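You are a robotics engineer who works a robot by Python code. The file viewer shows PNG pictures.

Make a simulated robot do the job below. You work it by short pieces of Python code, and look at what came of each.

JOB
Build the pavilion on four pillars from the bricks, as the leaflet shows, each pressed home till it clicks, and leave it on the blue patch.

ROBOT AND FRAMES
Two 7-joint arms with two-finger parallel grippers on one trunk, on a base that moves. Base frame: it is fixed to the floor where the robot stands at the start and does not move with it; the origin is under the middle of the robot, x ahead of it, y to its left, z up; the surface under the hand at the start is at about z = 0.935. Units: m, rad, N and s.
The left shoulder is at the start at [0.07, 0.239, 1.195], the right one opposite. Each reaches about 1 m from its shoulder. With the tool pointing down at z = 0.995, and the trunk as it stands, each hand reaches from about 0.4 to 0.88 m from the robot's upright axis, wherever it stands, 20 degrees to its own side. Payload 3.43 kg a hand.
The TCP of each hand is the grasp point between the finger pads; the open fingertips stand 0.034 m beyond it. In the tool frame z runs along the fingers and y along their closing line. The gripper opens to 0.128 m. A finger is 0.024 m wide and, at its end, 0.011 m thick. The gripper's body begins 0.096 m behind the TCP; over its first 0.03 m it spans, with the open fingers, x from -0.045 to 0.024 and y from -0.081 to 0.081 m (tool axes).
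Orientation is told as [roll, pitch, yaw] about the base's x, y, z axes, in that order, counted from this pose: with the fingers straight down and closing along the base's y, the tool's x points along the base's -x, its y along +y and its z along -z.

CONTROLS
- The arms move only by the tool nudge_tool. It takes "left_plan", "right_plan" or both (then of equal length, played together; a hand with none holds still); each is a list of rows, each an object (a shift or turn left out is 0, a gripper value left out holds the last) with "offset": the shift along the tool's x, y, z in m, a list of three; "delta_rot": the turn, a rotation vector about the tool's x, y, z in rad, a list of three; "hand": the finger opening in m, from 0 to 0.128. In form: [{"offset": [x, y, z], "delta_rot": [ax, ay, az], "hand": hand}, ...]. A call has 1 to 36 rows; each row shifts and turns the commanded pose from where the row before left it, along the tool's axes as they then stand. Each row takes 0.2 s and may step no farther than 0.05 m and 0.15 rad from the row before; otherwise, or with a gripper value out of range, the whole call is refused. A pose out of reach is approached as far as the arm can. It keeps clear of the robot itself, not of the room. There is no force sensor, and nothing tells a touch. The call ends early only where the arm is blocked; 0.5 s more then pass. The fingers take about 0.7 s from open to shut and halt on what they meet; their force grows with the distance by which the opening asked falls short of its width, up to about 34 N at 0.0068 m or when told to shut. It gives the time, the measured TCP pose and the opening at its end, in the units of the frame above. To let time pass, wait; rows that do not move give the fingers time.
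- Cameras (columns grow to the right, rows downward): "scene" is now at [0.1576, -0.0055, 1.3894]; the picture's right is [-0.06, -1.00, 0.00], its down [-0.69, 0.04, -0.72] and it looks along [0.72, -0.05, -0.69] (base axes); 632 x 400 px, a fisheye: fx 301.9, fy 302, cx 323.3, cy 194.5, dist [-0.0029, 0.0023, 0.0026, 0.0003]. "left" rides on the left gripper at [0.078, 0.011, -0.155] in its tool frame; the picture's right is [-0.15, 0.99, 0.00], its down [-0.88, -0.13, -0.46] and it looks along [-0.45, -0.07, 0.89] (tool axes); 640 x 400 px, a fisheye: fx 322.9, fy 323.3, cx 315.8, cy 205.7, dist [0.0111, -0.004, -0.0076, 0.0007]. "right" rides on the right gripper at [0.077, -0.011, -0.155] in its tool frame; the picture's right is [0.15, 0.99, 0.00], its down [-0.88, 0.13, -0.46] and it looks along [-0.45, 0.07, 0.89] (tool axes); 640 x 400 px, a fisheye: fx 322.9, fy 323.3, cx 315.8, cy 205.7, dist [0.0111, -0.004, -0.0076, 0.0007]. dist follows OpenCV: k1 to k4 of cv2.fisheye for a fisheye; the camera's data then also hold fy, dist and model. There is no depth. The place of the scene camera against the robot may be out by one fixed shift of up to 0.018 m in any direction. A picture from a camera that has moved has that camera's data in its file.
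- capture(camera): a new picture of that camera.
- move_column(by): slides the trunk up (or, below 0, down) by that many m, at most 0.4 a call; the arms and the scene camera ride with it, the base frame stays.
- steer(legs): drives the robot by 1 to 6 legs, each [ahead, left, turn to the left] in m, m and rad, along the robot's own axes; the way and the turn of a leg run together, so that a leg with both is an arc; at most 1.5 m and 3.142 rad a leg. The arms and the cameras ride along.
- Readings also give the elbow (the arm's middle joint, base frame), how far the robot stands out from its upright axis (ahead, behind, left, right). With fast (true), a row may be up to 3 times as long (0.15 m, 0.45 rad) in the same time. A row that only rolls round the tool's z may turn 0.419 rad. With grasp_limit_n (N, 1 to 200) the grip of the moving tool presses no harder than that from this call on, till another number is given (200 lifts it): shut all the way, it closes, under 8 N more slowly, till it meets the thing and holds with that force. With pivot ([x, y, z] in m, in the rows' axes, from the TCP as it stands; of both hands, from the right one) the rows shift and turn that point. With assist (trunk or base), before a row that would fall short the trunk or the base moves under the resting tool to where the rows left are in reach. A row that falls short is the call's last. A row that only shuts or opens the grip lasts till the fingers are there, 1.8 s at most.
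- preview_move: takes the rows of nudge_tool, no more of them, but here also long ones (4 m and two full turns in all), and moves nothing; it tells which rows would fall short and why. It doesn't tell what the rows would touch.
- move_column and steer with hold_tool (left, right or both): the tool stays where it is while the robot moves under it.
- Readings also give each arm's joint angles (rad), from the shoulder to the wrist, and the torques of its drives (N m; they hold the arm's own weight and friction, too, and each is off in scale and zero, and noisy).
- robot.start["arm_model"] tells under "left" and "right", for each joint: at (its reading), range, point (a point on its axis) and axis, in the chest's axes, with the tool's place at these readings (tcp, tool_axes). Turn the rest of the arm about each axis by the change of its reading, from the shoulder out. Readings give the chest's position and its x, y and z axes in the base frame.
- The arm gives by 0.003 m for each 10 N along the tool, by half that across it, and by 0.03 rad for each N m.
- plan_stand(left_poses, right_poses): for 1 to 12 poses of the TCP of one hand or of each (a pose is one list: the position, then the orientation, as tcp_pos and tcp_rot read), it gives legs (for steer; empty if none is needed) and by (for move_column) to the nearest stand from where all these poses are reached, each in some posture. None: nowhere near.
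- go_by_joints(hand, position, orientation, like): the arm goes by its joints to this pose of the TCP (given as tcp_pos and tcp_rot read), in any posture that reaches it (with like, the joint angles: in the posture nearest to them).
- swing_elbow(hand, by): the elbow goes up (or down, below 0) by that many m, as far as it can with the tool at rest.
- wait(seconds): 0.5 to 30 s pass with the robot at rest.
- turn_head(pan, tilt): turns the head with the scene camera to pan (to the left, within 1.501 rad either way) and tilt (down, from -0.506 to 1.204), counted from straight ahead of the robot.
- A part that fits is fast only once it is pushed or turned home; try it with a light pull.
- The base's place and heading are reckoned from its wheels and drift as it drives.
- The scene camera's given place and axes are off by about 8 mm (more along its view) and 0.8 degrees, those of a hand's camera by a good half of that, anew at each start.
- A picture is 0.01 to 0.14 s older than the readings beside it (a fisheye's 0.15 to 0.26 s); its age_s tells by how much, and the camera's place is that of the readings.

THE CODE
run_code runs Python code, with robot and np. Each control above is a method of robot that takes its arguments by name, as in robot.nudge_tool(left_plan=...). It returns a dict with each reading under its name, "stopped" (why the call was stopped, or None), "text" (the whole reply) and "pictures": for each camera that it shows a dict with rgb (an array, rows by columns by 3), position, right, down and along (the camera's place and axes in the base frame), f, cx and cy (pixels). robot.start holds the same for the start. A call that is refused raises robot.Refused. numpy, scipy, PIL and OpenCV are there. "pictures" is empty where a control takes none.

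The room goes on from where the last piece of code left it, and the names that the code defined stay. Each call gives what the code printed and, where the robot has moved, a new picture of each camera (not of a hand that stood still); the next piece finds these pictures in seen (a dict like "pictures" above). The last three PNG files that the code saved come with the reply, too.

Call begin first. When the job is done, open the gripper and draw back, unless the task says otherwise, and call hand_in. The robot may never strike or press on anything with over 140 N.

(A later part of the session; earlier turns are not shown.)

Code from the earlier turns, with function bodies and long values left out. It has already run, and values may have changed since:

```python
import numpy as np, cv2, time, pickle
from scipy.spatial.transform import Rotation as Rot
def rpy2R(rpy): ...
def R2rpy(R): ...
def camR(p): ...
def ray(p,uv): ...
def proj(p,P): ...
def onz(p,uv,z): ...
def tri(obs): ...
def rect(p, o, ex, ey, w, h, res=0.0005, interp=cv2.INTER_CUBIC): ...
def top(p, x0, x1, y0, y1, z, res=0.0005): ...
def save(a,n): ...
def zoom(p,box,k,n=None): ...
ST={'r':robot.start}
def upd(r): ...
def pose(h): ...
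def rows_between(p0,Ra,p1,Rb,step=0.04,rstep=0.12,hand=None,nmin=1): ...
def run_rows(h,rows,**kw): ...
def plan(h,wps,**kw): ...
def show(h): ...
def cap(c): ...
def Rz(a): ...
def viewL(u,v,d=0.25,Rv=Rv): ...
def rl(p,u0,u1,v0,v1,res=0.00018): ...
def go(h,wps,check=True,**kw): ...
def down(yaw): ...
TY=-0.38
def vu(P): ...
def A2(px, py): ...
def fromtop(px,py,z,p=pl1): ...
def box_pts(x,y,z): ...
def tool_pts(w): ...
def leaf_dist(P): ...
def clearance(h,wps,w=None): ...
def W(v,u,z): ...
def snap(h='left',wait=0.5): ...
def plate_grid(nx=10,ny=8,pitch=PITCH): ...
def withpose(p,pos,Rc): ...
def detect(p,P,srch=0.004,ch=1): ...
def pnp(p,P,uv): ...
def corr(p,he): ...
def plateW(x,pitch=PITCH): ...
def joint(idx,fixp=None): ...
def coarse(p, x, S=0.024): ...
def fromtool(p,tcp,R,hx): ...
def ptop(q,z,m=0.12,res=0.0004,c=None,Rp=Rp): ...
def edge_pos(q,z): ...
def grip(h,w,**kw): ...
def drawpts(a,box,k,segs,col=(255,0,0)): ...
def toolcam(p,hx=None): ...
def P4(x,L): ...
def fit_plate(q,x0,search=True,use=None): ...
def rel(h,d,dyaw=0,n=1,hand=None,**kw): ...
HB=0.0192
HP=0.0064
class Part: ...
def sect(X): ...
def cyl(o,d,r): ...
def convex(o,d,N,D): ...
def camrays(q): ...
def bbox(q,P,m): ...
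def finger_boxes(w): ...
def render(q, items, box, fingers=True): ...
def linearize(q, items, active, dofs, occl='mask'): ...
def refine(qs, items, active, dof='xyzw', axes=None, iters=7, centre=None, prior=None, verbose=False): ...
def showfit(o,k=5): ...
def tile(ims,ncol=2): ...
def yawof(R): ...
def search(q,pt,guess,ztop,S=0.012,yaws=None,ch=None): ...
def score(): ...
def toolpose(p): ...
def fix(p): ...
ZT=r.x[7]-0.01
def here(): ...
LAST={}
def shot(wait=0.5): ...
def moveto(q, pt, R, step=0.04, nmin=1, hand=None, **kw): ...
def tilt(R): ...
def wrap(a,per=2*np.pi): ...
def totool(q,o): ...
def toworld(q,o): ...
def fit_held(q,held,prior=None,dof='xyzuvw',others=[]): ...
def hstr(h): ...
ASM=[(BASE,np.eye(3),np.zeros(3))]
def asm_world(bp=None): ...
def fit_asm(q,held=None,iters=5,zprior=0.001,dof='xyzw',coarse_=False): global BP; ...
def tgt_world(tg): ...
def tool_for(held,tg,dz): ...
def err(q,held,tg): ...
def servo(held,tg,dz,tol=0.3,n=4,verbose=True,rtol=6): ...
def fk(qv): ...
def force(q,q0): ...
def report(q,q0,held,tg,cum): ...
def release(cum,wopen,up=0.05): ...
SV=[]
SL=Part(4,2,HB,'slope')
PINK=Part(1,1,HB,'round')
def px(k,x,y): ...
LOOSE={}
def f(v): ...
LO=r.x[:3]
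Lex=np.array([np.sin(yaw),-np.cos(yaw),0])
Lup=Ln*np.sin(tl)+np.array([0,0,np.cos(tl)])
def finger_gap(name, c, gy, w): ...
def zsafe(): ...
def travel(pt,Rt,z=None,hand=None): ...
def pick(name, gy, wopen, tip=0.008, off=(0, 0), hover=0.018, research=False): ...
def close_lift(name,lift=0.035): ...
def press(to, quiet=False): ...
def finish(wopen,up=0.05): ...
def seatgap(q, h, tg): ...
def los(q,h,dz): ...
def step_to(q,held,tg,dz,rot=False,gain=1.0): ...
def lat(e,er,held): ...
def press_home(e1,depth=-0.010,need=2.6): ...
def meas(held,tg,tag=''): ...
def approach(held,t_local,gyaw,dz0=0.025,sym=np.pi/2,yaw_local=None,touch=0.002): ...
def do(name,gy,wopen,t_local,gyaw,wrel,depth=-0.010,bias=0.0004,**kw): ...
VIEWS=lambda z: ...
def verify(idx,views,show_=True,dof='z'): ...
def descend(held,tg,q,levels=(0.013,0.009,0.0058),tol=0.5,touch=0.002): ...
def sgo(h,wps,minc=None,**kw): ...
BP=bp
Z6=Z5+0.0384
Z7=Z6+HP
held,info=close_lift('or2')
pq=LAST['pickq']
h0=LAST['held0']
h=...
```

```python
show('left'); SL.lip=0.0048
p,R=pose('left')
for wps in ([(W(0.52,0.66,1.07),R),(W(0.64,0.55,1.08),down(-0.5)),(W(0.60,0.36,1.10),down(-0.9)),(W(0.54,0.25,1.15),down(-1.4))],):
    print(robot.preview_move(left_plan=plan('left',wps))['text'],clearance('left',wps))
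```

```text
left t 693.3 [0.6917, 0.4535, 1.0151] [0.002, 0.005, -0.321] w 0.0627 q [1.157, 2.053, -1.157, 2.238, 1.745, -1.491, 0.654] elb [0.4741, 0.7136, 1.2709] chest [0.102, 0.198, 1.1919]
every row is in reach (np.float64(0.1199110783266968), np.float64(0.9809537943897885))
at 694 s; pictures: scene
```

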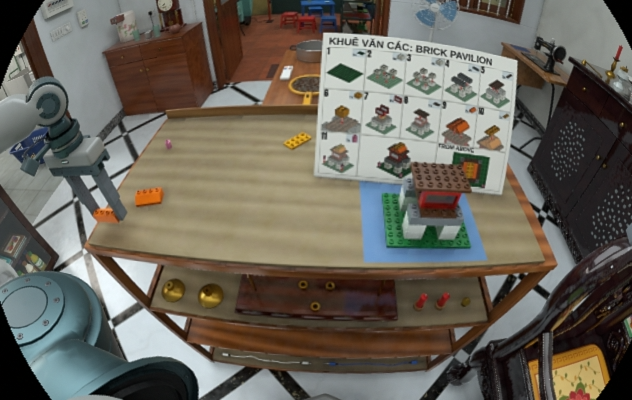

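```python
sgo('left',wps); show('left')
e1=approach(held,(0,-0.016,Z7),-np.pi/2,dz0=0.028,sym=2*np.pi,yaw_local=0); show('left')
```

```text
left t 698.7 [0.5932, 0.0349, 1.1497] [0.01, -0.004, -1.398] w 0.0627 q [1.887, 0.815, -1.381, 2.11, 1.97, -1.813, 0.724] elb [0.7317, 0.3293, 1.2959] chest [0.103, 0.1956, 1.1908]
hover [array([ 0.1,  3. , 26.7]), array([ 1.8,  3. , -3. ])] rms 5.7
in hand change [-0.02  0.08 -0.06]
  at 13.0 e [ 1.05 -2.15 14.09] mrad [ 0.  4. -3.] rms 5.7
  at 9.0 e [ 0.16 -1.58  9.41] mrad [1. 4. 5.] rms 5.9
  at 5.8 e [ 0.33 -0.59  5.9 ] mrad [1. 4. 6.] rms 6.1
  trim e [-0.11 -0.05  5.98] mrad [ 2.  5. -3.] rms 6.2
  touch e [-0.02 -0.19  3.54] mrad [4. 3. 1.] rms 5.8
  F [0.3 0.8 4. ]
left t 708.3 [0.5182, -0.166, 1.0979] [-0.007, 0.005, -1.95] w 0.0627 q [1.791, 0.335, -1.478, 1.745, 1.808, -1.696, 0.243] elb [0.684, 0.1279, 1.288] chest [0.1019, 0.195, 1.1932]
at 709 s; pictures: scene, left
```

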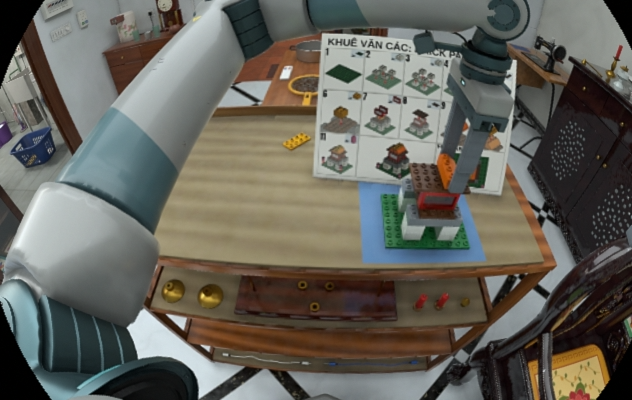

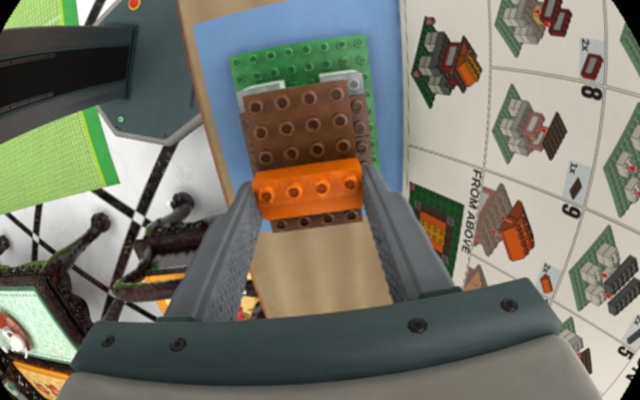

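```python
press(-0.009); e,h=press(-0.0145); print(seatgap(LAST['q'],h,LAST['tg']))
assert e1[2]-e[2]>2.9
finish(0.078)
sgo('left',[(W(0.54,0.25,1.16),down(-1.4)),(W(0.60,0.36,1.12),down(-0.9)),(W(0.64,0.55,1.08),down(-0.4))],hand=0.082)
_zsafe=zsafe; zsafe=lambda: LAST.get('zs') or _zsafe()
LAST['zs']=1.07
info=pick('or1',-0.133,0.082,tip=0.003); held,info=close_lift('or1'); LAST['zs']=None
assert LAST['q']['w']>0.06 and info['rms']<9
show('left')
```

```text
cmd -9.0 e [-0.02 -0.2  -0.04] er [-1. -2.  1.] slip [ 0.01  0.11 -2.03] F [ 0.6  2.5 23.5] w 0.0627 plate [ 524.6 -151.8  943.5] -0.3776
cmd -14.5 e [-0.02 -0.22 -0.11] er [-1. -3.  0.] slip [-0.08  0.22 -1.84] F [ 1.1  1.8 34. ] w 0.0627 plate [ 525.  -151.3  943.7] -0.3769
2.260985325849061
finger gap (0.1781, 'pink1')
seen [752.2 379.7 942.6] -1.708 rms 4.1 moved [ 0.8 -0.  -1.7]
at grasp [-0.4 -1.1 -0.5] [-0.  4. -5.] rms 5.0
at grasp [ 0.8  0.3 -0.2] [0. 2. 4.] rms 4.7
at grasp [0.3 0.1 0.2] [ 0.  0. -3.] rms 4.7
w 0.063 before: held t(mm) [-0.29  0.17 36.81] rpy [-0.0003  0.0001 -1.574 ] | after: held t(mm) [-0.05  0.15 36.49] rpy [-0.0003  0.0001 -1.5742] rms 5.4 | free: held t(mm) [-0.2  -0.09 36.57] rpy [ 0.0065 -0.0145 -1.5817]
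left t 728.5 [0.7508, 0.378, 1.0155] [0.0, 0.002, -0.131] w 0.063 q [1.719, 1.747, -1.508, 2.11, 1.656, -1.763, 0.997] elb [0.5787, 0.6644, 1.1847] chest [0.1036, 0.1973, 1.1882]
at 729 s; pictures: scene, left
```

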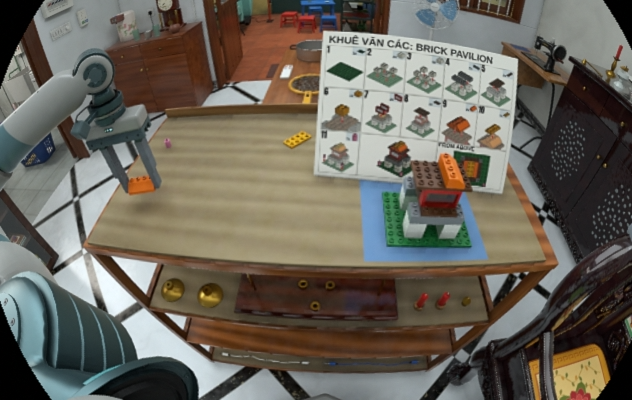

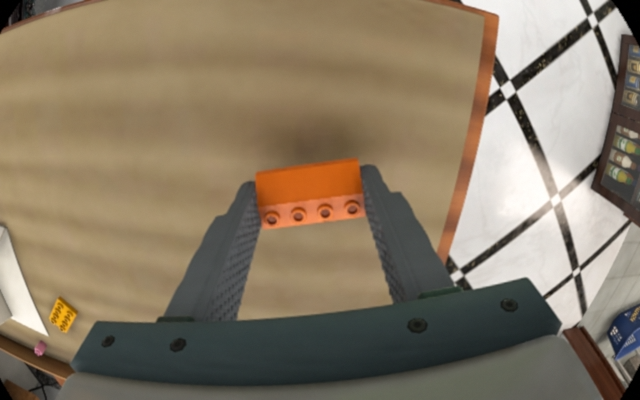

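```python
p,R=pose('left')
sgo('left',[(np.r_[p[:2],1.07],R),(W(0.64,0.55,1.08),down(-0.5)),(W(0.60,0.36,1.11),down(-0.9)),(W(0.54,0.25,1.17),down(-1.4)),(W(0.54,0.14,1.18),down(TY-1.57))])
q=shot(0.8); info=fit_asm(q,held,iters=8); items=asm_world()+[toworld(q,held)]
for dof in ('z','zuv'):
    it,inf=refine(q,items,[17],dof=dof,axes=BP[0]); print(dof,inf['tot']*1000,inf['sd']*1000)
save(showfit(info['out'][0],3),'a.png')
```

```text
z [-0.0361] [0.0552]
zuv [  0.4882 -53.8551  -3.395 ] [0.0437 2.1047 1.9336]
at 735 s; pictures: scene, left, a.png
```

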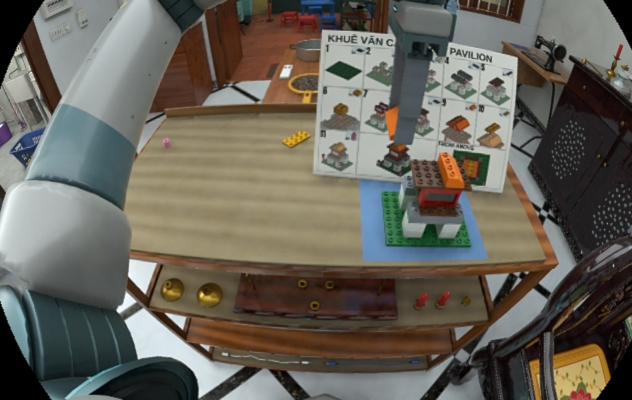

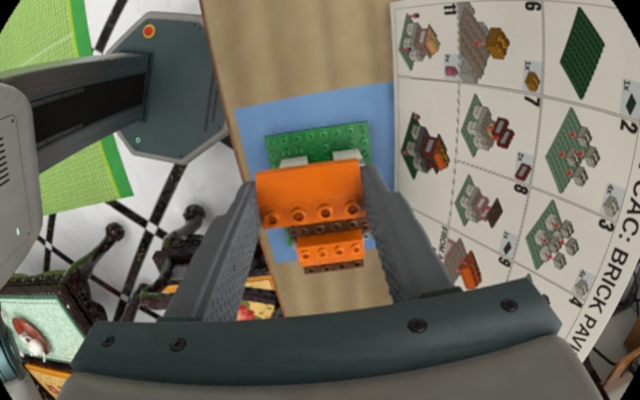

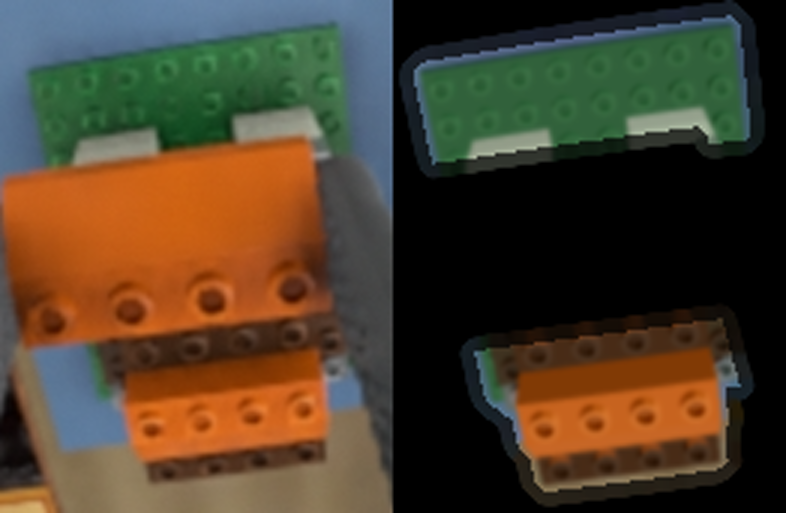

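```python
LAST['side']=np.array([0,0.0013,0]); LAST['levels']=(0.028,0.022,0.012,0.0058)
e1=approach(held,(0,0.016,Z7),-np.pi/2,dz0=0.042,sym=2*np.pi,yaw_local=np.pi)
press(-0.004)
```

```text
hover [array([-0.5, -0.5, 42.3]), array([1.6, 1.1, 1.4])] rms 6.8
in hand change [ 0.1   0.02 -0.05]
  at 28.0 e [ 1.03  2.88 26.88] mrad [3. 0. 2.] rms 7.4
  at 22.0 e [ 0.44  1.89 22.53] mrad [1. 1. 1.] rms 8.1
  at 12.0 e [ 0.11  2.52 12.67] mrad [1. 1. 2.] rms 8.1
  at 5.8 e [0.48 1.78 5.43] mrad [2. 1. 2.] rms 8.1
  trim e [-0.23  0.98  5.71] mrad [2. 1. 1.] rms 8.3
  trim e [-0.51 -0.43  5.76] mrad [1. 1. 2.] rms 7.9
  trim e [-0.47 -0.4   5.79] mrad [1. 1. 2.] rms 8.4
  trim e [ 0.51 -0.11  6.3 ] mrad [1. 0. 2.] rms 8.8
  trim e [0.07 0.16 3.92] mrad [2. 0. 2.] rms 7.4
  touch e [-0.18 -0.15  3.32] mrad [2. 1. 1.] rms 8.6
  F [0.2 0.3 0.2]
cmd -4.0 e [-0.05 -0.55  1.75] er [-2. -4.  2.] slip [-1.33  0.04  1.49] F [ 0.9 -0.4 11.7] w 0.063 plate [ 524.6 -150.5  944.5] -0.378
at 751 s; pictures: scene, left
```

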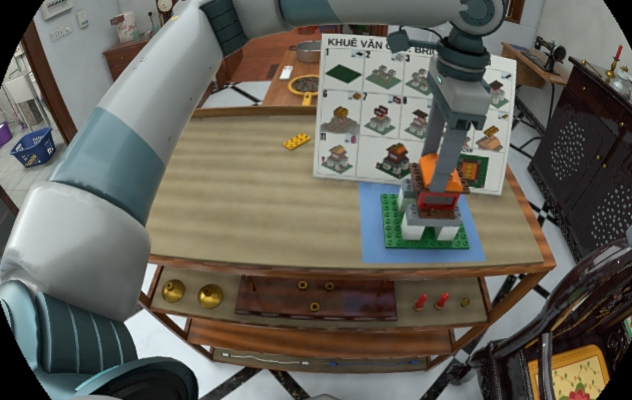

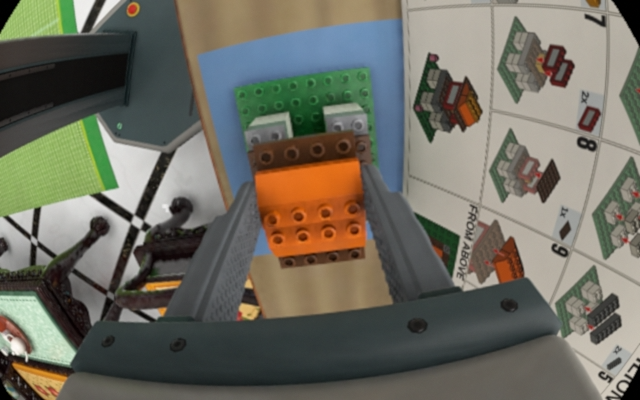

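```python
press(-0.010); e,h=press(-0.0155)
assert e[2]<0.6
finish(0.078)
verify([17,18],[(0.50,0.058,1.16,[0,-0.55,TY]),(0.52,0.058,1.15,[0,-0.45,TY-1.57])],dof='z')
```

```text
cmd -10.0 e [-0.07 -0.33 -0.55] er [-3. -5.  2.] slip [-1.4 -0.   1.4] F [ 1.4  0.3 20.8] w 0.063 plate [ 525.1 -151.2  944.1] -0.3786
cmd -15.5 e [-0.1  -0.34 -0.61] er [-4. -6.  2.] slip [-1.49 -0.02  1.62] F [ 2.1  0.6 28.2] w 0.063 plate [ 525.1 -151.2  944.1] -0.3785
17 [  0.  -16.  115.2] [[-0.04], [-0.2]]
18 [  0.   16.  115.2] [[-0.13], [0.4]]
at 766 s; pictures: scene, left, a.png
```

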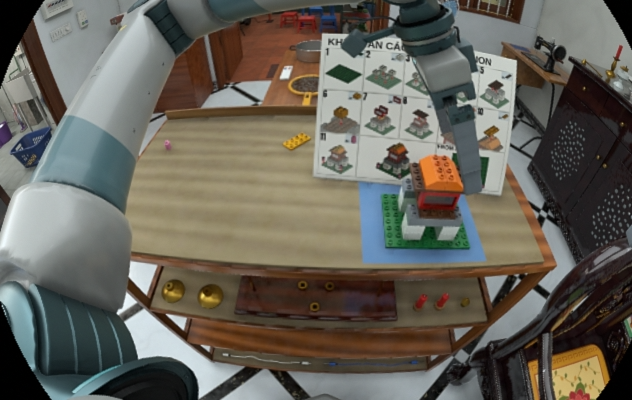

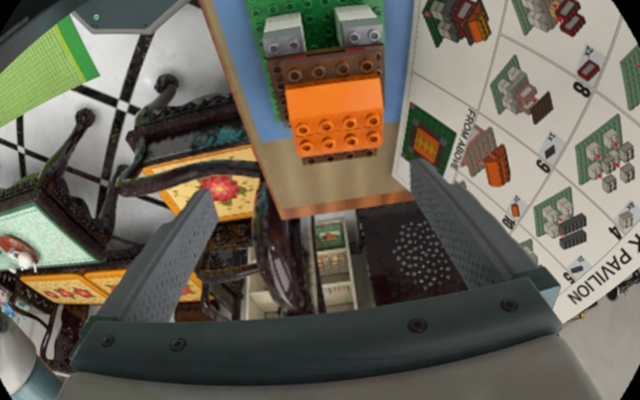

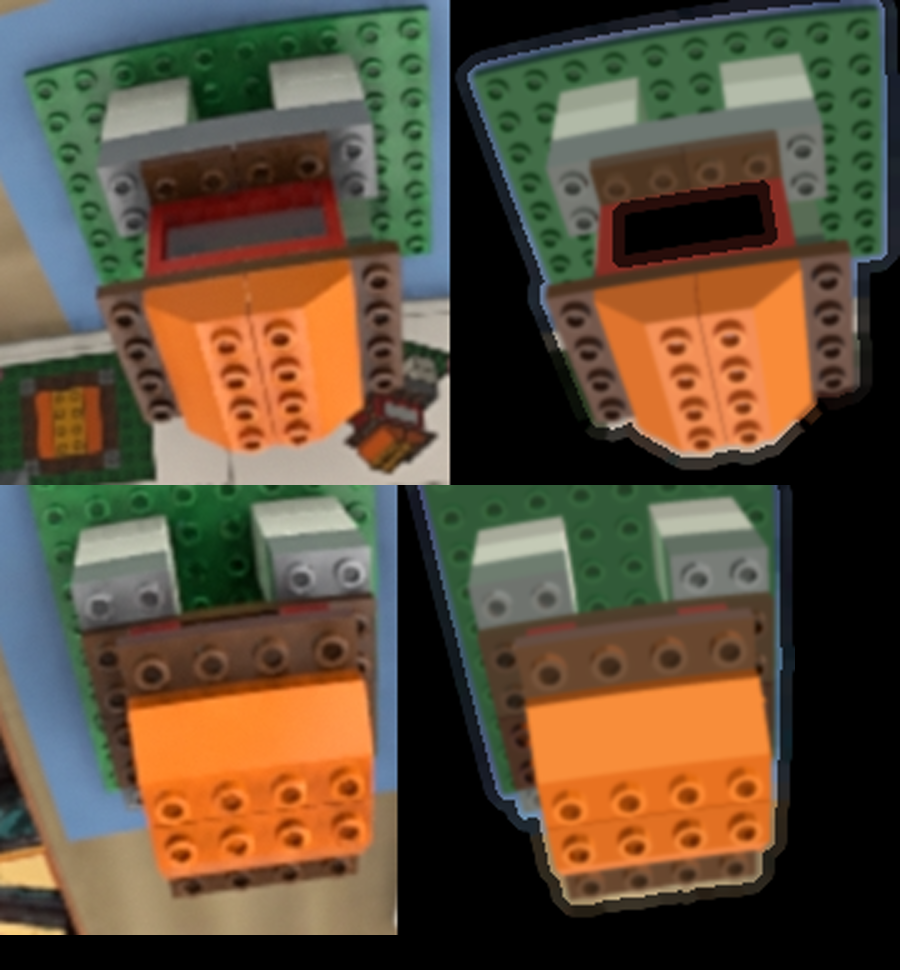

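```python
for lip in (0.0032,0.0048,0.0056,0.0064,0.008):
    SL.lip=lip; print(lip,[round(refine(q_,asm_world(bp_),[17,18],dof='z',iters=3)[1]['rms'],2) for q_,bp_ in LAST['vq']])
def tool_boxes(w):
    return [((-.0125,.0125),(-w/2-.012,w/2+.012),(-.004,.0345)),((-.014,.014),(-w/2-.024,w/2+.024),(-.096,-.004)),((-.045,.024),(-.081,.081),(-.126,-.096)),
            ((-.05,.04),(-.075,.075),(-.17,-.126)),((.03,.105),(-.02,.04),(-.2,-.14)),((-.05,.05),(-.05,.05),(-.21,-.17)),((-.06,.06),(-.06,.06),(-.30,-.21))]
def leaf_pts():
    a,b=np.meshgrid(np.r_[np.arange(0,0.1,0.005),np.arange(0.1,0.426,0.0125)],np.linspace(0,0.3056,50)); P=LO+a.reshape(-1,1)*Lex+b.reshape(-1,1)*Lup
    return np.vstack([P,LAST.get('extra',np.zeros((0,3)))])
def leaf_clear(pt,R,w,detail=False):
    L=(leaf_pts()-pt)@R; ds=[]
    for b in tool_boxes(w):
        b=np.array(b); ds.append(np.linalg.norm(np.maximum(np.maximum(b[:,0]-L,L-b[:,1]),0),axis=1).min())
    return np.round(ds,3) if detail else min(ds)
def clearance(h,wps,w=None):
    p,R=pose(h); w=ST['r'][h+'_grip_width'] if w is None else max(w,ST['r'][h+'_grip_width'])
    T=tool_pts(w); m=9; zm=9
    for q,Q in wps:
        q=np.array(q,float); Q=R if Q is None else Q; rv=Rot.from_matrix(R.T@Q).as_rotvec()
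        for s in np.linspace(0,1,20):
            Rs=R@Rot.from_rotvec(rv*s).as_matrix(); ps=p+(q-p)*s
            m=min(m,leaf_clear(ps,Rs,w)); zm=min(zm,(ps+T@Rs.T)[:,2].min())
        p,R=q,Q
    return m,zm
o=LOOSE['y24']; y=yawof(o[1])
for gy,w in ((y,0.078),(y-np.pi/2,0.046),(y-np.pi,0.078)):
    for pitch in (-0.5,-0.3,0,0.3,0.5):
        R=rpy2R([0,pitch,gy]); pt=np.r_[o[2][:2],ZT+0.002]-R[:,2]*0.034
        print(round(gy,2),pitch,leaf_clear(pt,R,w,True))
```

```text
0.0032 [np.float64(6.71), np.float64(10.3)]
0.0048 [np.float64(6.41), np.float64(8.14)]
0.0056 [np.float64(6.27), np.float64(6.74)]
0.0064 [np.float64(6.13), np.float64(5.81)]
0.008 [np.float64(6.35), np.float64(7.23)]
0.48 -0.5 [0.078 0.009 0.    0.    0.006 0.    0.007]
0.48 -0.3 [0.082 0.026 0.    0.    0.002 0.    0.   ]
0.48 0 [0.09  0.059 0.039 0.01  0.    0.    0.   ]
0.48 0.3 [0.101 0.096 0.085 0.067 0.009 0.056 0.046]
0.48 0.5 [0.102 0.107 0.112 0.101 0.042 0.099 0.096]
-1.09 -0.5 [0.073 0.044 0.021 0.042 0.12  0.078 0.103]
-1.09 -0.3 [0.072 0.036 0.    0.013 0.099 0.042 0.061]
-1.09 0 [0.072 0.028 0.    0.    0.062 0.    0.   ]
-1.09 0.3 [0.075 0.036 0.002 0.    0.02  0.    0.   ]
-1.09 0.5 [0.078 0.056 0.027 0.012 0.017 0.012 0.   ]
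-2.66 -0.5 [0.102 0.107 0.092 0.091 0.173 0.099 0.096]
-2.66 -0.3 [0.101 0.096 0.064 0.057 0.137 0.056 0.046]
-2.66 0 [0.09  0.059 0.019 0.002 0.067 0.    0.   ]
-2.66 0.3 [0.082 0.026 0.    0.    0.004 0.    0.   ]
-2.66 0.5 [0.078 0.009 0.    0.    0.    0.    0.007]
at 766 s; pictures: none, as the robot has not moved
```

```python
SL.lip=0.0064
print([[round(refine(q_,asm_world(bp_),[k],dof='z',iters=4)[1]['tot'][0]*1000,2) for k in (17,18)] for q_,bp_ in LAST['vq']])
def tilted_goal(o,gy,pitch,clear=0.0005,back=0.0045):
    R=rpy2R([0,pitch,gy]); fwd=Rz(gy)[:,0]
    tip=np.r_[o[2][:2],o[2][2]+clear+0.012*abs(np.sin(pitch))]+fwd*back
    return tip-R[:,2]*0.034,R
gy=yawof(o[1])-np.pi
pt,R=tilted_goal(o,gy,-0.3)
wps=[(W(0.54,0.25,1.17),down(-1.7)),(W(0.62,0.45,1.12),down(-2.0)),(W(0.74,0.45,1.07),R),(pt-R[:,2]*0.035,R)]
print(clearance('left',wps,0.08))
sgo('left',wps,hand=0.08,minc=0.025); show('left')
q=shot(0.8); it,info=refine(q,[o],[0],dof='xyw',iters=10); o=it[0]; print(o[2],yawof(o[1]),info['rms']); LOOSE['y24']=o
```

```text
[[np.float64(-0.08), np.float64(-0.15)], [np.float64(-0.07), np.float64(-0.01)]]
(np.float64(0.05116507990859878), np.float64(0.9781757142764349))
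left t 771.4 [0.8552, 0.0212, 1.0148] [0.001, -0.294, -2.665] w 0.0801 q [1.655, 0.888, -1.567, 1.272, 1.894, -1.63, -1.501] elb [0.7451, 0.3507, 1.2137] chest [0.1032, 0.1959, 1.1898]
[0.8405 0.016  0.9442] 0.4792253678093123 5.746828205056348
at 772 s; pictures: scene, left
```

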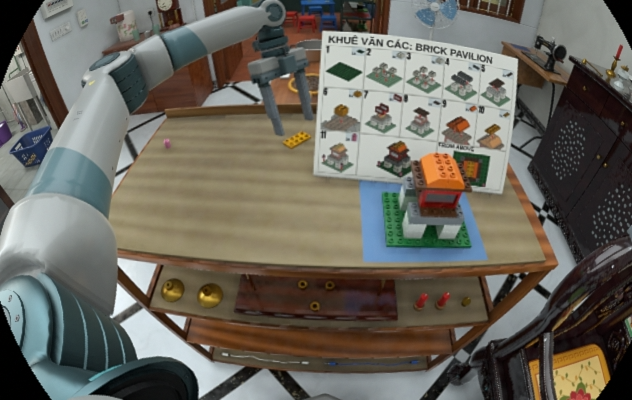

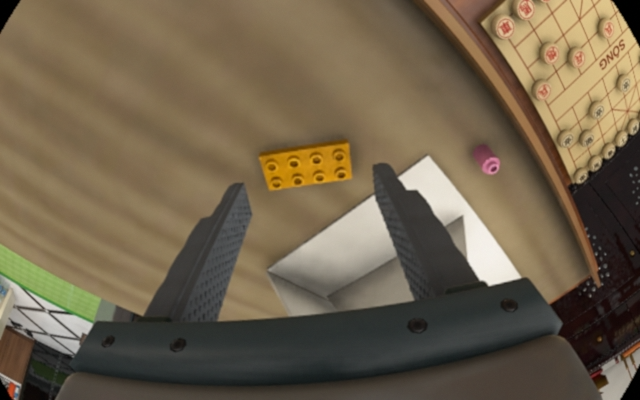

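```python
QP=[q]
gy=yawof(o[1])-np.pi; pt,R=tilted_goal(o,gy,-0.3,clear=0.004)
moveto(q,pt,R,step=0.01); q=shot(); it,info=refine(q,[o],[0],dof='xyzw',prior={'z':0.0006}); o=it[0]
pt,R=tilted_goal(o,gy,-0.3); print((pt-q['pt'])*1000); moveto(q,pt,R,step=0.003)
q=shot(); it,info=refine(q,[o],[0],dof='xyzw',prior={'z':0.0006}); o=it[0]; print((tilted_goal(o,gy,-0.3)[0]-q['pt'])*1000); QP.append(q)
h0=totool(q,o); grip('left',0.0); rel('left',(0,0,0.008),step=0.004); q=shot()
h,info=fit_held(q,h0,prior=dict(x=0.003,y=0.003,z=0.003,u=0.02,v=0.1,w=0.02)); ow=toworld(q,h); print(q['w'],hstr(h0),hstr(h),info['rms'],ow[2],Rot.from_matrix(ow[1]).as_euler('xyz'))
```

```text
[-0.4601  0.1695 -2.569 ]
[-0.2782 -0.0353 -0.2529]
0.0627 held t(mm) [ 5.38 -0.34 36.85] rpy [ 0.0081 -0.3015  3.1334] held t(mm) [ 4.74  0.21 37.2 ] rpy [ 0.0058 -0.2867  3.1356] 9.34733568979798 [0.8404 0.0154 0.9524] [-0.0015  0.0168  0.4799]
at 778 s; pictures: scene, left
```

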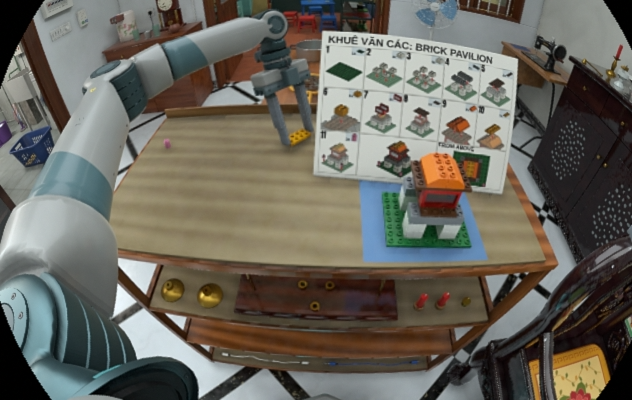

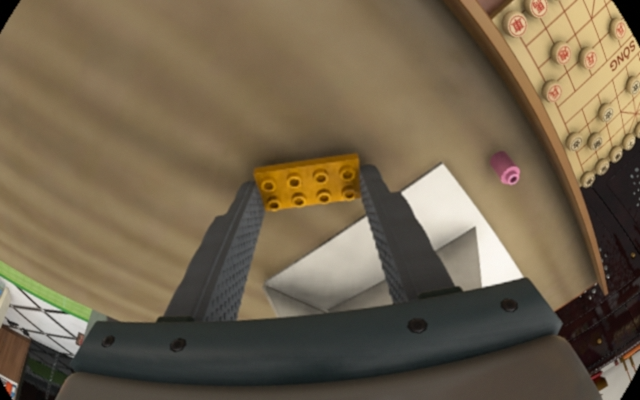

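```python
QP.append(q)
def set_down(h,dest,dyaw,wopen,retreat=0.04,pre=[]):
    q=LAST['q']; Rn=Rz(dyaw)@q['Rt']; ptn=np.r_[dest[:2],ZT+0.008]-Rn@h[2]
    r=sgo('left',pre+[(ptn+[0,0,0.004],Rn)],step=0.02,rstep=0.08); assert r is not None
    q=shot(0.8); h2,info=fit_held(q,h,prior=dict(x=0.003,y=0.003,z=0.001,u=0.02,v=0.05,w=0.02),dof='xyz' if h[0].kind=='round' else 'xyzuvw'); ow=toworld(q,h2); print('over the table',(ow[2][2]-ZT)*1000,hstr(h2),info['rms'])
    rel('left',(0,0,ZT-ow[2][2]-0.0003),step=0.003); q1=shot(); print('F',force(q1,q),(toworld(q1,h2)[2][2]-ZT)*1000)
    grip('left',wopen); p,R=pose('left'); rel('left',(0,0,retreat),step=0.01)
    ow=toworld(q1,h2); return (ow[0],Rz(yawof(ow[1])),np.r_[ow[2][:2],ZT])
p,R=pose('left')
o=set_down(h,W(0.67,0.47,0),1.0,0.08,pre=[(p+W(-0.02,0.09,0.004),R)])
q=shot(); it,info=refine(q,[o],[0],dof='xyw',iters=10); o=it[0]; print(o[2],yawof(o[1]),info['rms']); LOOSE['y24']=o
```

```text
over the table 11.573910959885914 held t(mm) [ 4.81  0.28 37.19] rpy [ 0.0011 -0.294   3.1407] 8.56564947334005
F [-0.2412  0.2127  0.5244] 0.5832221570671869
[0.7974 0.1895 0.9442] 1.4739114405395772 6.259287758689874
at 787 s; pictures: scene, left
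```

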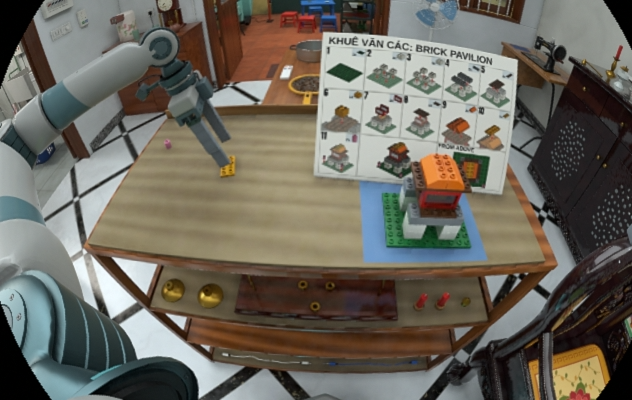

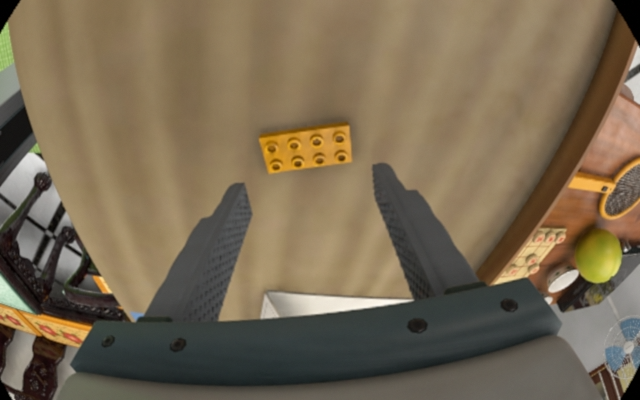

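```python
Z8=Z7+HB; LAST['zs']=1.03
info=pick('y24',-1.668,0.08,tip=0.0012); held,info=close_lift('y24'); LAST['zs']=None
assert LAST['q']['w']>0.06 and info['rms']<10
p,R=pose('left')
sgo('left',[(np.r_[p[:2],1.08],R),(W(0.60,0.40,1.12),R),(W(0.54,0.25,1.18),down(-1.8))])
e1=approach(held,(0,0,Z8),-np.pi/2,dz0=0.028,sym=np.pi,yaw_local=np.pi/2)
press(-0.003)
```

```text
finger gap (0.1676, 'pink1')
seen [797.8 190.4 944.8] 1.472 rms 6.1 moved [0.4 0.9 0.5]
at grasp [-0.2 -0.1  1.1] [ 1. -1. -4.] rms 6.4
at grasp [-0.2 -0.   0.4] [-3.  7.  5.] rms 7.7
at grasp [ 0.6 -0.2 -0.5] [ 1. -4.  5.] rms 6.2
w 0.0627 before: held t(mm) [-0.11  0.75 35.7 ] rpy [-0.0038 -0.0011 -3.1369] | after: held t(mm) [-0.21  0.27 35.56] rpy [-0.0038 -0.0011 -3.1362] rms 7.8 | free: held t(mm) [-0.27  0.37 35.5 ] rpy [-0.0161  0.0107 -3.132 ]
hover [array([-0.6,  3. , 25.5]), array([ 0.4,  3.9, -7.3])] rms 6.6
in hand change [-0.11 -0.    0.08]
  at 13.0 e [ 0.14  0.97 15.53] mrad [ 1.  2. -7.] rms 6.6
  at 9.0 e [0.59 0.07 9.05] mrad [1. 3. 2.] rms 6.8
  at 5.8 e [ 0.25 -0.53  5.67] mrad [2. 4. 1.] rms 6.4
  trim e [-0.2  -0.03  5.86] mrad [2. 3. 2.] rms 6.6
  touch e [-0.07  0.12  3.51] mrad [0. 0. 0.] rms 5.7
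  F [0.1 0.  4.5]
cmd -3.0 e [-0.01  0.09  3.04] er [-3. -2. -0.] slip [-0.74 -0.09  0.89] F [ 1.  -0.5 15.5] w 0.0627 plate [ 525.4 -151.   944.4] -0.3766
at 809 s; pictures: scene, left
```

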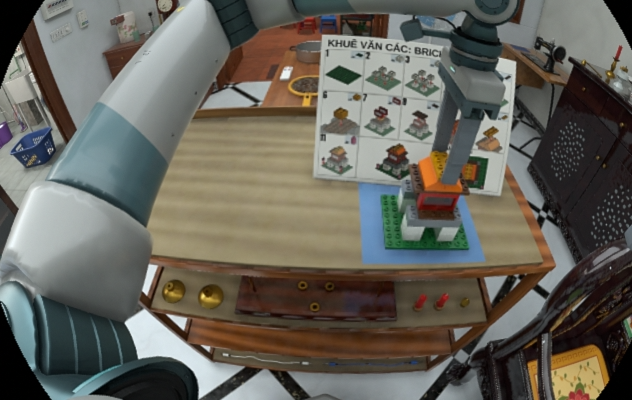

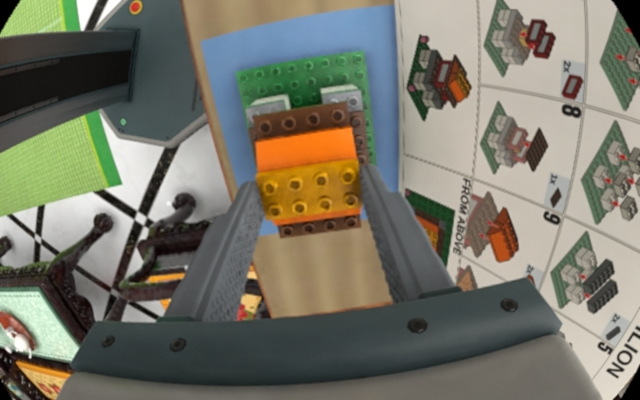

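```python
press(-0.010); e,h=press(-0.0145)
assert e[2]<0.6
finish(0.078)
verify([19],[(0.50,0.058,1.165,[0,-0.55,TY]),(0.52,0.058,1.16,[0,-0.45,TY-1.57])],dof='zuv')
# the hidden pink piece and the leaflet's stand
X,rs=tri([(QP[0],(491,166)),(QP[2],(512,178)),(SV[2],(73/1.1,(641-363)/1.1))]); print(X,vu(X),rs)
it,info=refine(QP,[(PINK,np.eye(3),np.r_[X[:2],ZT])],[0],dof='xy',iters=15); print(it[0][2],vu(it[0][2]),info['rms']); LOOSE['pink2']=it[0]
save(tile([showfit(o_,4) for o_ in info['out']],3),'b.png')
for n,uv in (('base corner',(430,155)),('base front',(266,270)),('strut',(464,216)),('rail foot',(540,125)),('rail foot2',(480,45))): print(n,vu(onz(QP[0],uv,ZT+0.002)[0]))
```

```text
cmd -10.0 e [-0.04 -0.01 -0.3 ] er [-6. -7.  1.] slip [-0.35  0.05  0.22] F [ 1.6  1.7 25.9] w 0.0627 plate [ 524.2 -150.4  944.2] -0.3779
cmd -14.5 e [ 0.04 -0.11 -1.1 ] er [ -9. -10.   5.] slip [-0.48 -0.03 -0.12] F [ 1.8  1.  35.2] w 0.0627 plate [ 525.5 -151.1  944.5] -0.378
19 [  0.    0.  134.4] [[-0.04, -2.05, -1.97], [-0.06, -15.25, -2.63]]
[ 0.8967 -0.1118  0.9637] [0.8742 0.2288] [array([-0.4, -1.6]), array([-2.3, -2.8]), array([-2.2,  1.1])]
[ 0.8962 -0.1126  0.9442] [0.874  0.2278] 6.419983833398024
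base corner [0.8415 0.2599]
base front [0.6482 0.2745]
strut [0.8244 0.1753]
rail foot [0.9296 0.209 ]
rail foot2 [0.9216 0.3037]
at 825 s; pictures: scene, left, a.png, b.png
```

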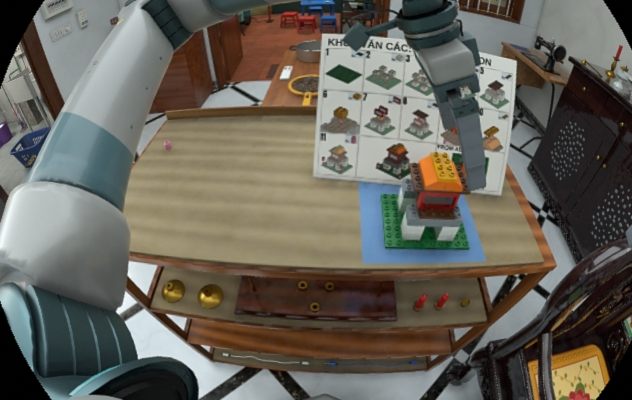

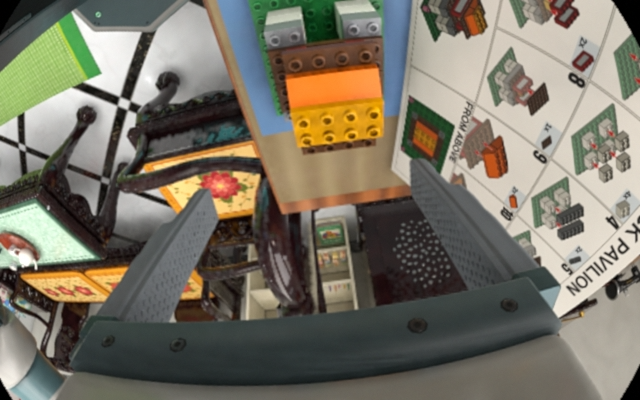

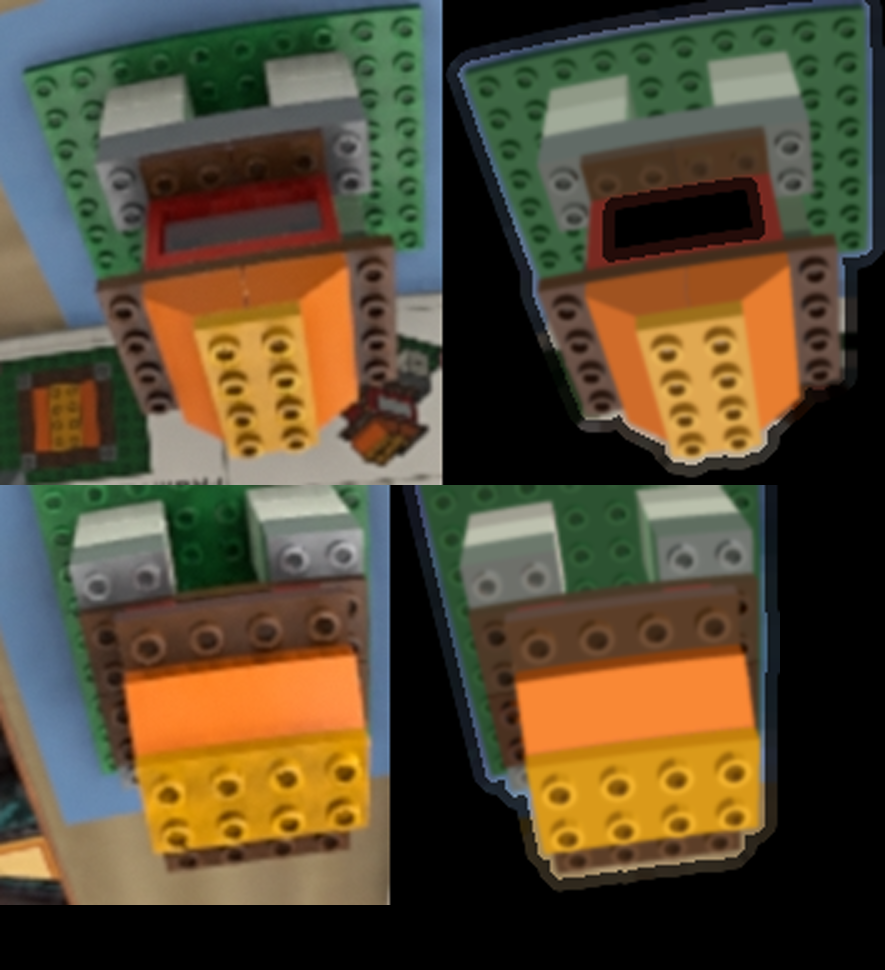

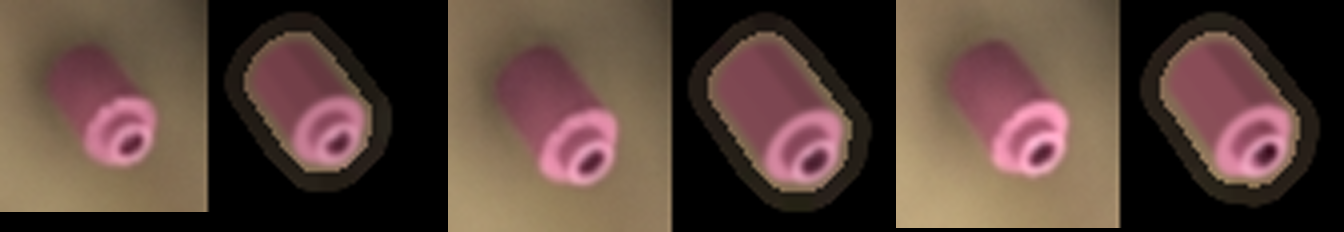

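```python
def asm_pts():
    out=[]
    for p_,R,t in asm_world()[1:]:
        a,b=p_.half(); X,Y,Z=np.meshgrid(np.linspace(-a,a,max(3,p_.nx*3)),np.linspace(-b,b,max(3,p_.ny*3)),np.linspace(0,p_.H+0.004,4)); out.append(t+np.stack([X,Y,Z],-1).reshape(-1,3)@R.T)
    return np.vstack(out)
def pts_clear(P,pt,R,w):
    L=(P-pt)@R; return np.round([np.linalg.norm(np.maximum(np.maximum(np.array(b)[:,0]-L,L-np.array(b)[:,1]),0),axis=1).min() for b in tool_boxes(w)],3)
AP=asm_pts()
for yy_ in (-0.072,0.072):
    for gyaw in (-np.pi/2,-1.2,0.7):
        pt=BP[1]+BP[0]@np.array([-0.056,yy_,HP+0.0065+0.034]); R=BP[0]@down(gyaw); print(yy_,round(gyaw,2),pts_clear(AP,pt,R,0.026),leaf_clear(pt,R,0.026).round(3))
sgo('left',[(W(0.54,0.25,1.18),down(-1.6)),(W(0.62,0.42,1.12),down(-1.2)),(W(0.72,0.62,1.07),down(-1.0))],hand=0.04)
LAST['zs']=1.05
info=pick('pink1',-1.0,0.036,tip=0.0065); save(showfit(info['out'][0],6),'a.png')
held,info=close_lift('pink1'); LAST['zs']=None; save(showfit(info['out'][0],6),'b.png')
```

```text
-0.072 -1.57 [0.012 0.01  0.017 0.032 0.042 0.072 0.112] 0.118
-0.072 -1.2 [0.004 0.    0.005 0.028 0.042 0.072 0.112] 0.116
-0.072 0.7 [0.009 0.008 0.005 0.028 0.089 0.072 0.112] 0.119
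0.072 -1.57 [0.012 0.01  0.005 0.029 0.085 0.072 0.112] 0.125
0.072 -1.2 [0.013 0.011 0.005 0.03  0.09  0.073 0.112] 0.122
0.072 0.7 [0.    0.    0.    0.028 0.058 0.073 0.112] 0.126
finger gap (0.4274, 'pink2')
seen [943.9 346.7 943.2] 0.0 rms 5.5 moved [ 0.1 -1.4 -1. ]
at grasp [-0.6  0.5 -1.3] [-1.  3.  0.] rms 4.9
at grasp [ 0.1 -0.3 -1.4] [-1.  2. -1.] rms 4.0
at grasp [-0.2  0.7  0.9] [-1.  2. -0.] rms 3.8
w 0.0146 before: held t(mm) [ 0.72  0.09 39.56] rpy [-0.0013  0.0024  0.9997] | after: held t(mm) [ 0.66 -0.07 39.57] rpy [-0.0013  0.0024  0.9997] rms 5.5 | free: held t(mm) [ 0.33 -0.15 40.39] rpy [-0.0013  0.0024  0.9997]
at 837 s; pictures: scene, left, a.png, b.png
```

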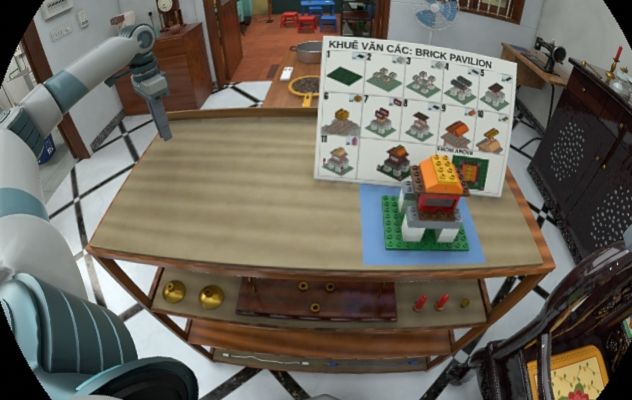

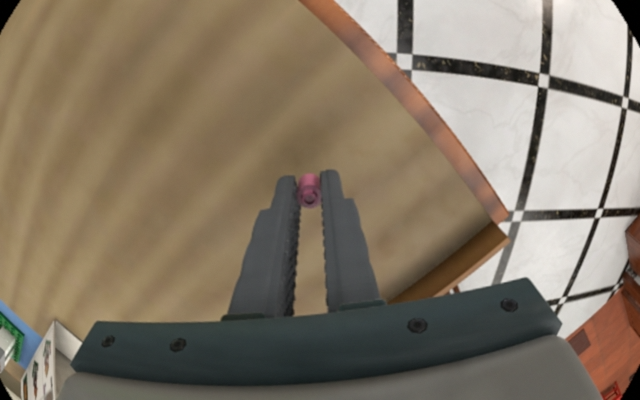

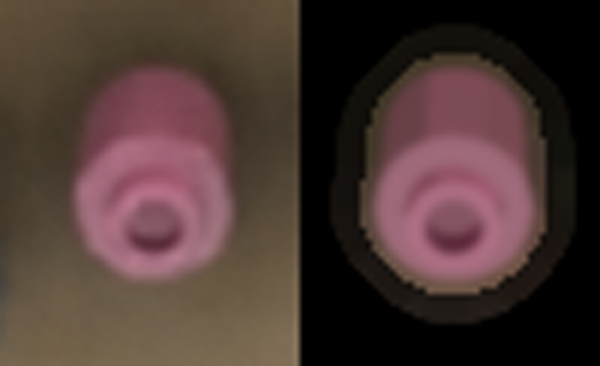

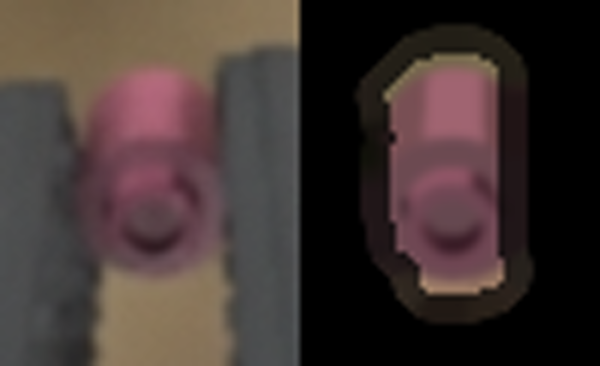

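```python
held=(held[0],held[1],held[2]+[-0.0001,0.00025,0.0002])
def over_corner(held,t_local):
    y=yawof(down(-np.pi/2)@held[1]); tg=(Rz(y),np.array(t_local)); pt,Rt=tool_for(held,tg,0.17)
    p,R=pose('left')
    r=sgo('left',[(np.r_[p[:2],1.08],R),(W(0.62,0.42,1.12),down(-1.4)),(W(0.52,0.25,1.18),down(-1.8)),(pt,Rt)]); assert r is not None
    q=shot(0.8); info=fit_asm(q,held,iters=10); print('high',err(q,held,tg),info['rms']); assert info['rms']<9
    moveto(q,*tool_for(held,tg,0.09),step=0.02)
    q=shot(0.8); info=fit_asm(q,held,iters=10); print('mid',err(q,held,tg),info['rms']); assert info['rms']<9
    moveto(q,*tool_for(held,tg,0.025),step=0.012)
    q=shot(0.8); info=fit_asm(q,held,iters=10); print('low',err(q,held,tg),info['rms']); assert info['rms']<9
    h,_=fit_held(q,held,prior=dict(x=0.003,y=0.003,z=0.0001),dof='xyz'); print('in hand change',(h[2]-held[2])*1000)
    LAST.update(tg=tg,held=held); return q,tg,info
q,tg,info=over_corner(held,(-0.056,-0.072,HP)); save(showfit(info['out'][0],3),'a.png')
```

```text
high (array([ -1.4232,   1.1123, 171.2413]), array([ 0.8986,  5.0167, -5.5623])) 6.158374250168495
mid (array([-1.2425,  1.1859, 91.6102]), array([-2.8937, -3.3845, -6.1917])) 6.053007683788487
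low (array([-0.726 , -1.36  , 24.0976]), array([ 1.1271, -0.2748,  3.537 ])) 7.724629903852099
in hand change [ 0.1459 -0.415   0.0217]
at 849 s; pictures: scene, left, a.png
```

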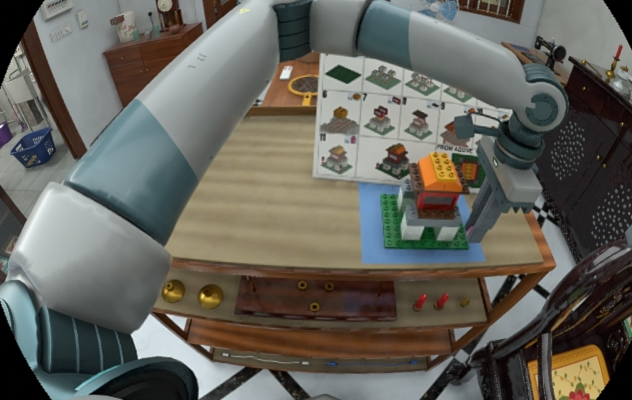

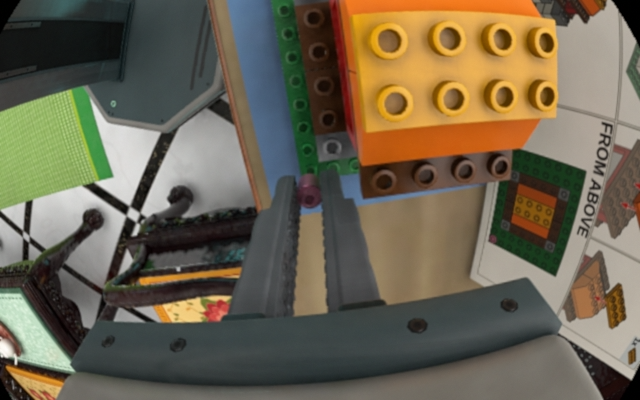

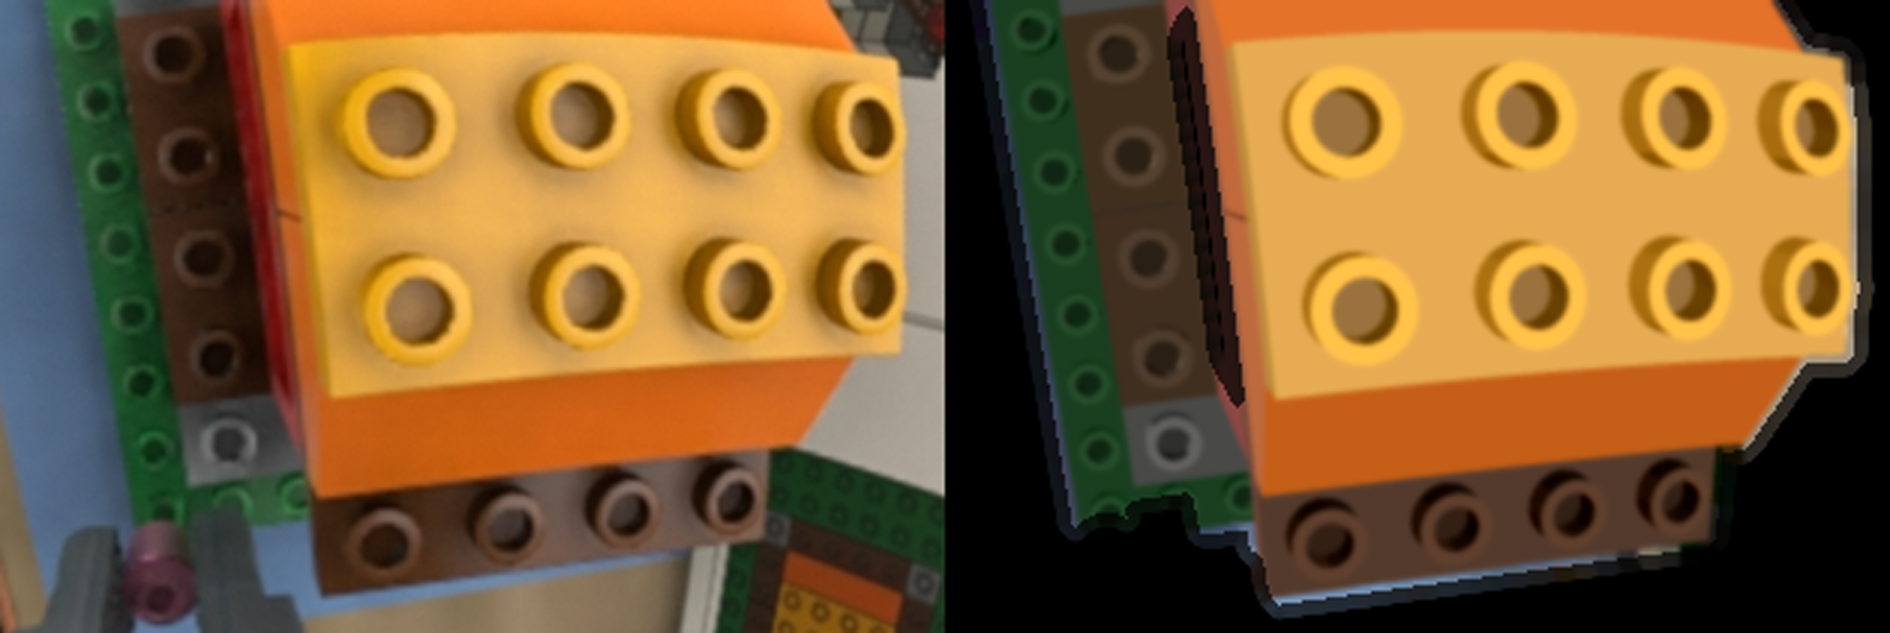

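```python
def meas(held,tg,tag=''):
    global BP
    q=shot(); fit_asm(q,held,iters=4); items=asm_world()+[toworld(q,held)]; n=len(ASM)
    it,info=refine(q,items,list(range(n)),dof='xyzuvw',iters=6,prior=dict(u=0.01,v=0.01)); 
    it2,inf2=refine(q,it,[0],dof='xy',iters=4); BP=(it2[0][1],it2[0][2]); e,er=err(q,held,tg)
    print(' ',tag,'e',e.round(2),'mrad',er.round(0),'rms',round(info['rms'],1),'base-only shift',(inf2['tot']*1000).round(2))
    if info['rms']>11: save(showfit(info['out'][0],3),'fit.png'); raise RuntimeError('poor assembly fit')
    return q,e,er
q,e,er=meas(held,tg)
e1=descend(held,tg,q,tol=0.45)
save(zoom(LAST['q'],(260,110,380,230),7),'a.png')
```

```text
e [-0.71 -1.35 24.16] mrad [ 0. -1.  3.] rms 7.3 base-only shift [ 0.01 -0.06]
  at 13.0 e [ 0.7   0.42 13.13] mrad [ 0. -1.  3.] rms 7.4 base-only shift [0.07 0.06]
  at 9.0 e [-0.16  0.73  9.4 ] mrad [ 1. -1.  3.] rms 7.7 base-only shift [-0.03  0.  ]
  at 5.8 e [-0.17 -0.07  5.5 ] mrad [ 1. -1.  3.] rms 8.3 base-only shift [-0.    0.07]
  touch e [ 0.36 -0.36  2.59] mrad [ 1. -1.  3.] rms 7.8 base-only shift [ 0.02 -0.  ]
  F [-0.2  0.2  0.8]
at 855 s; pictures: scene, left, a.png
```

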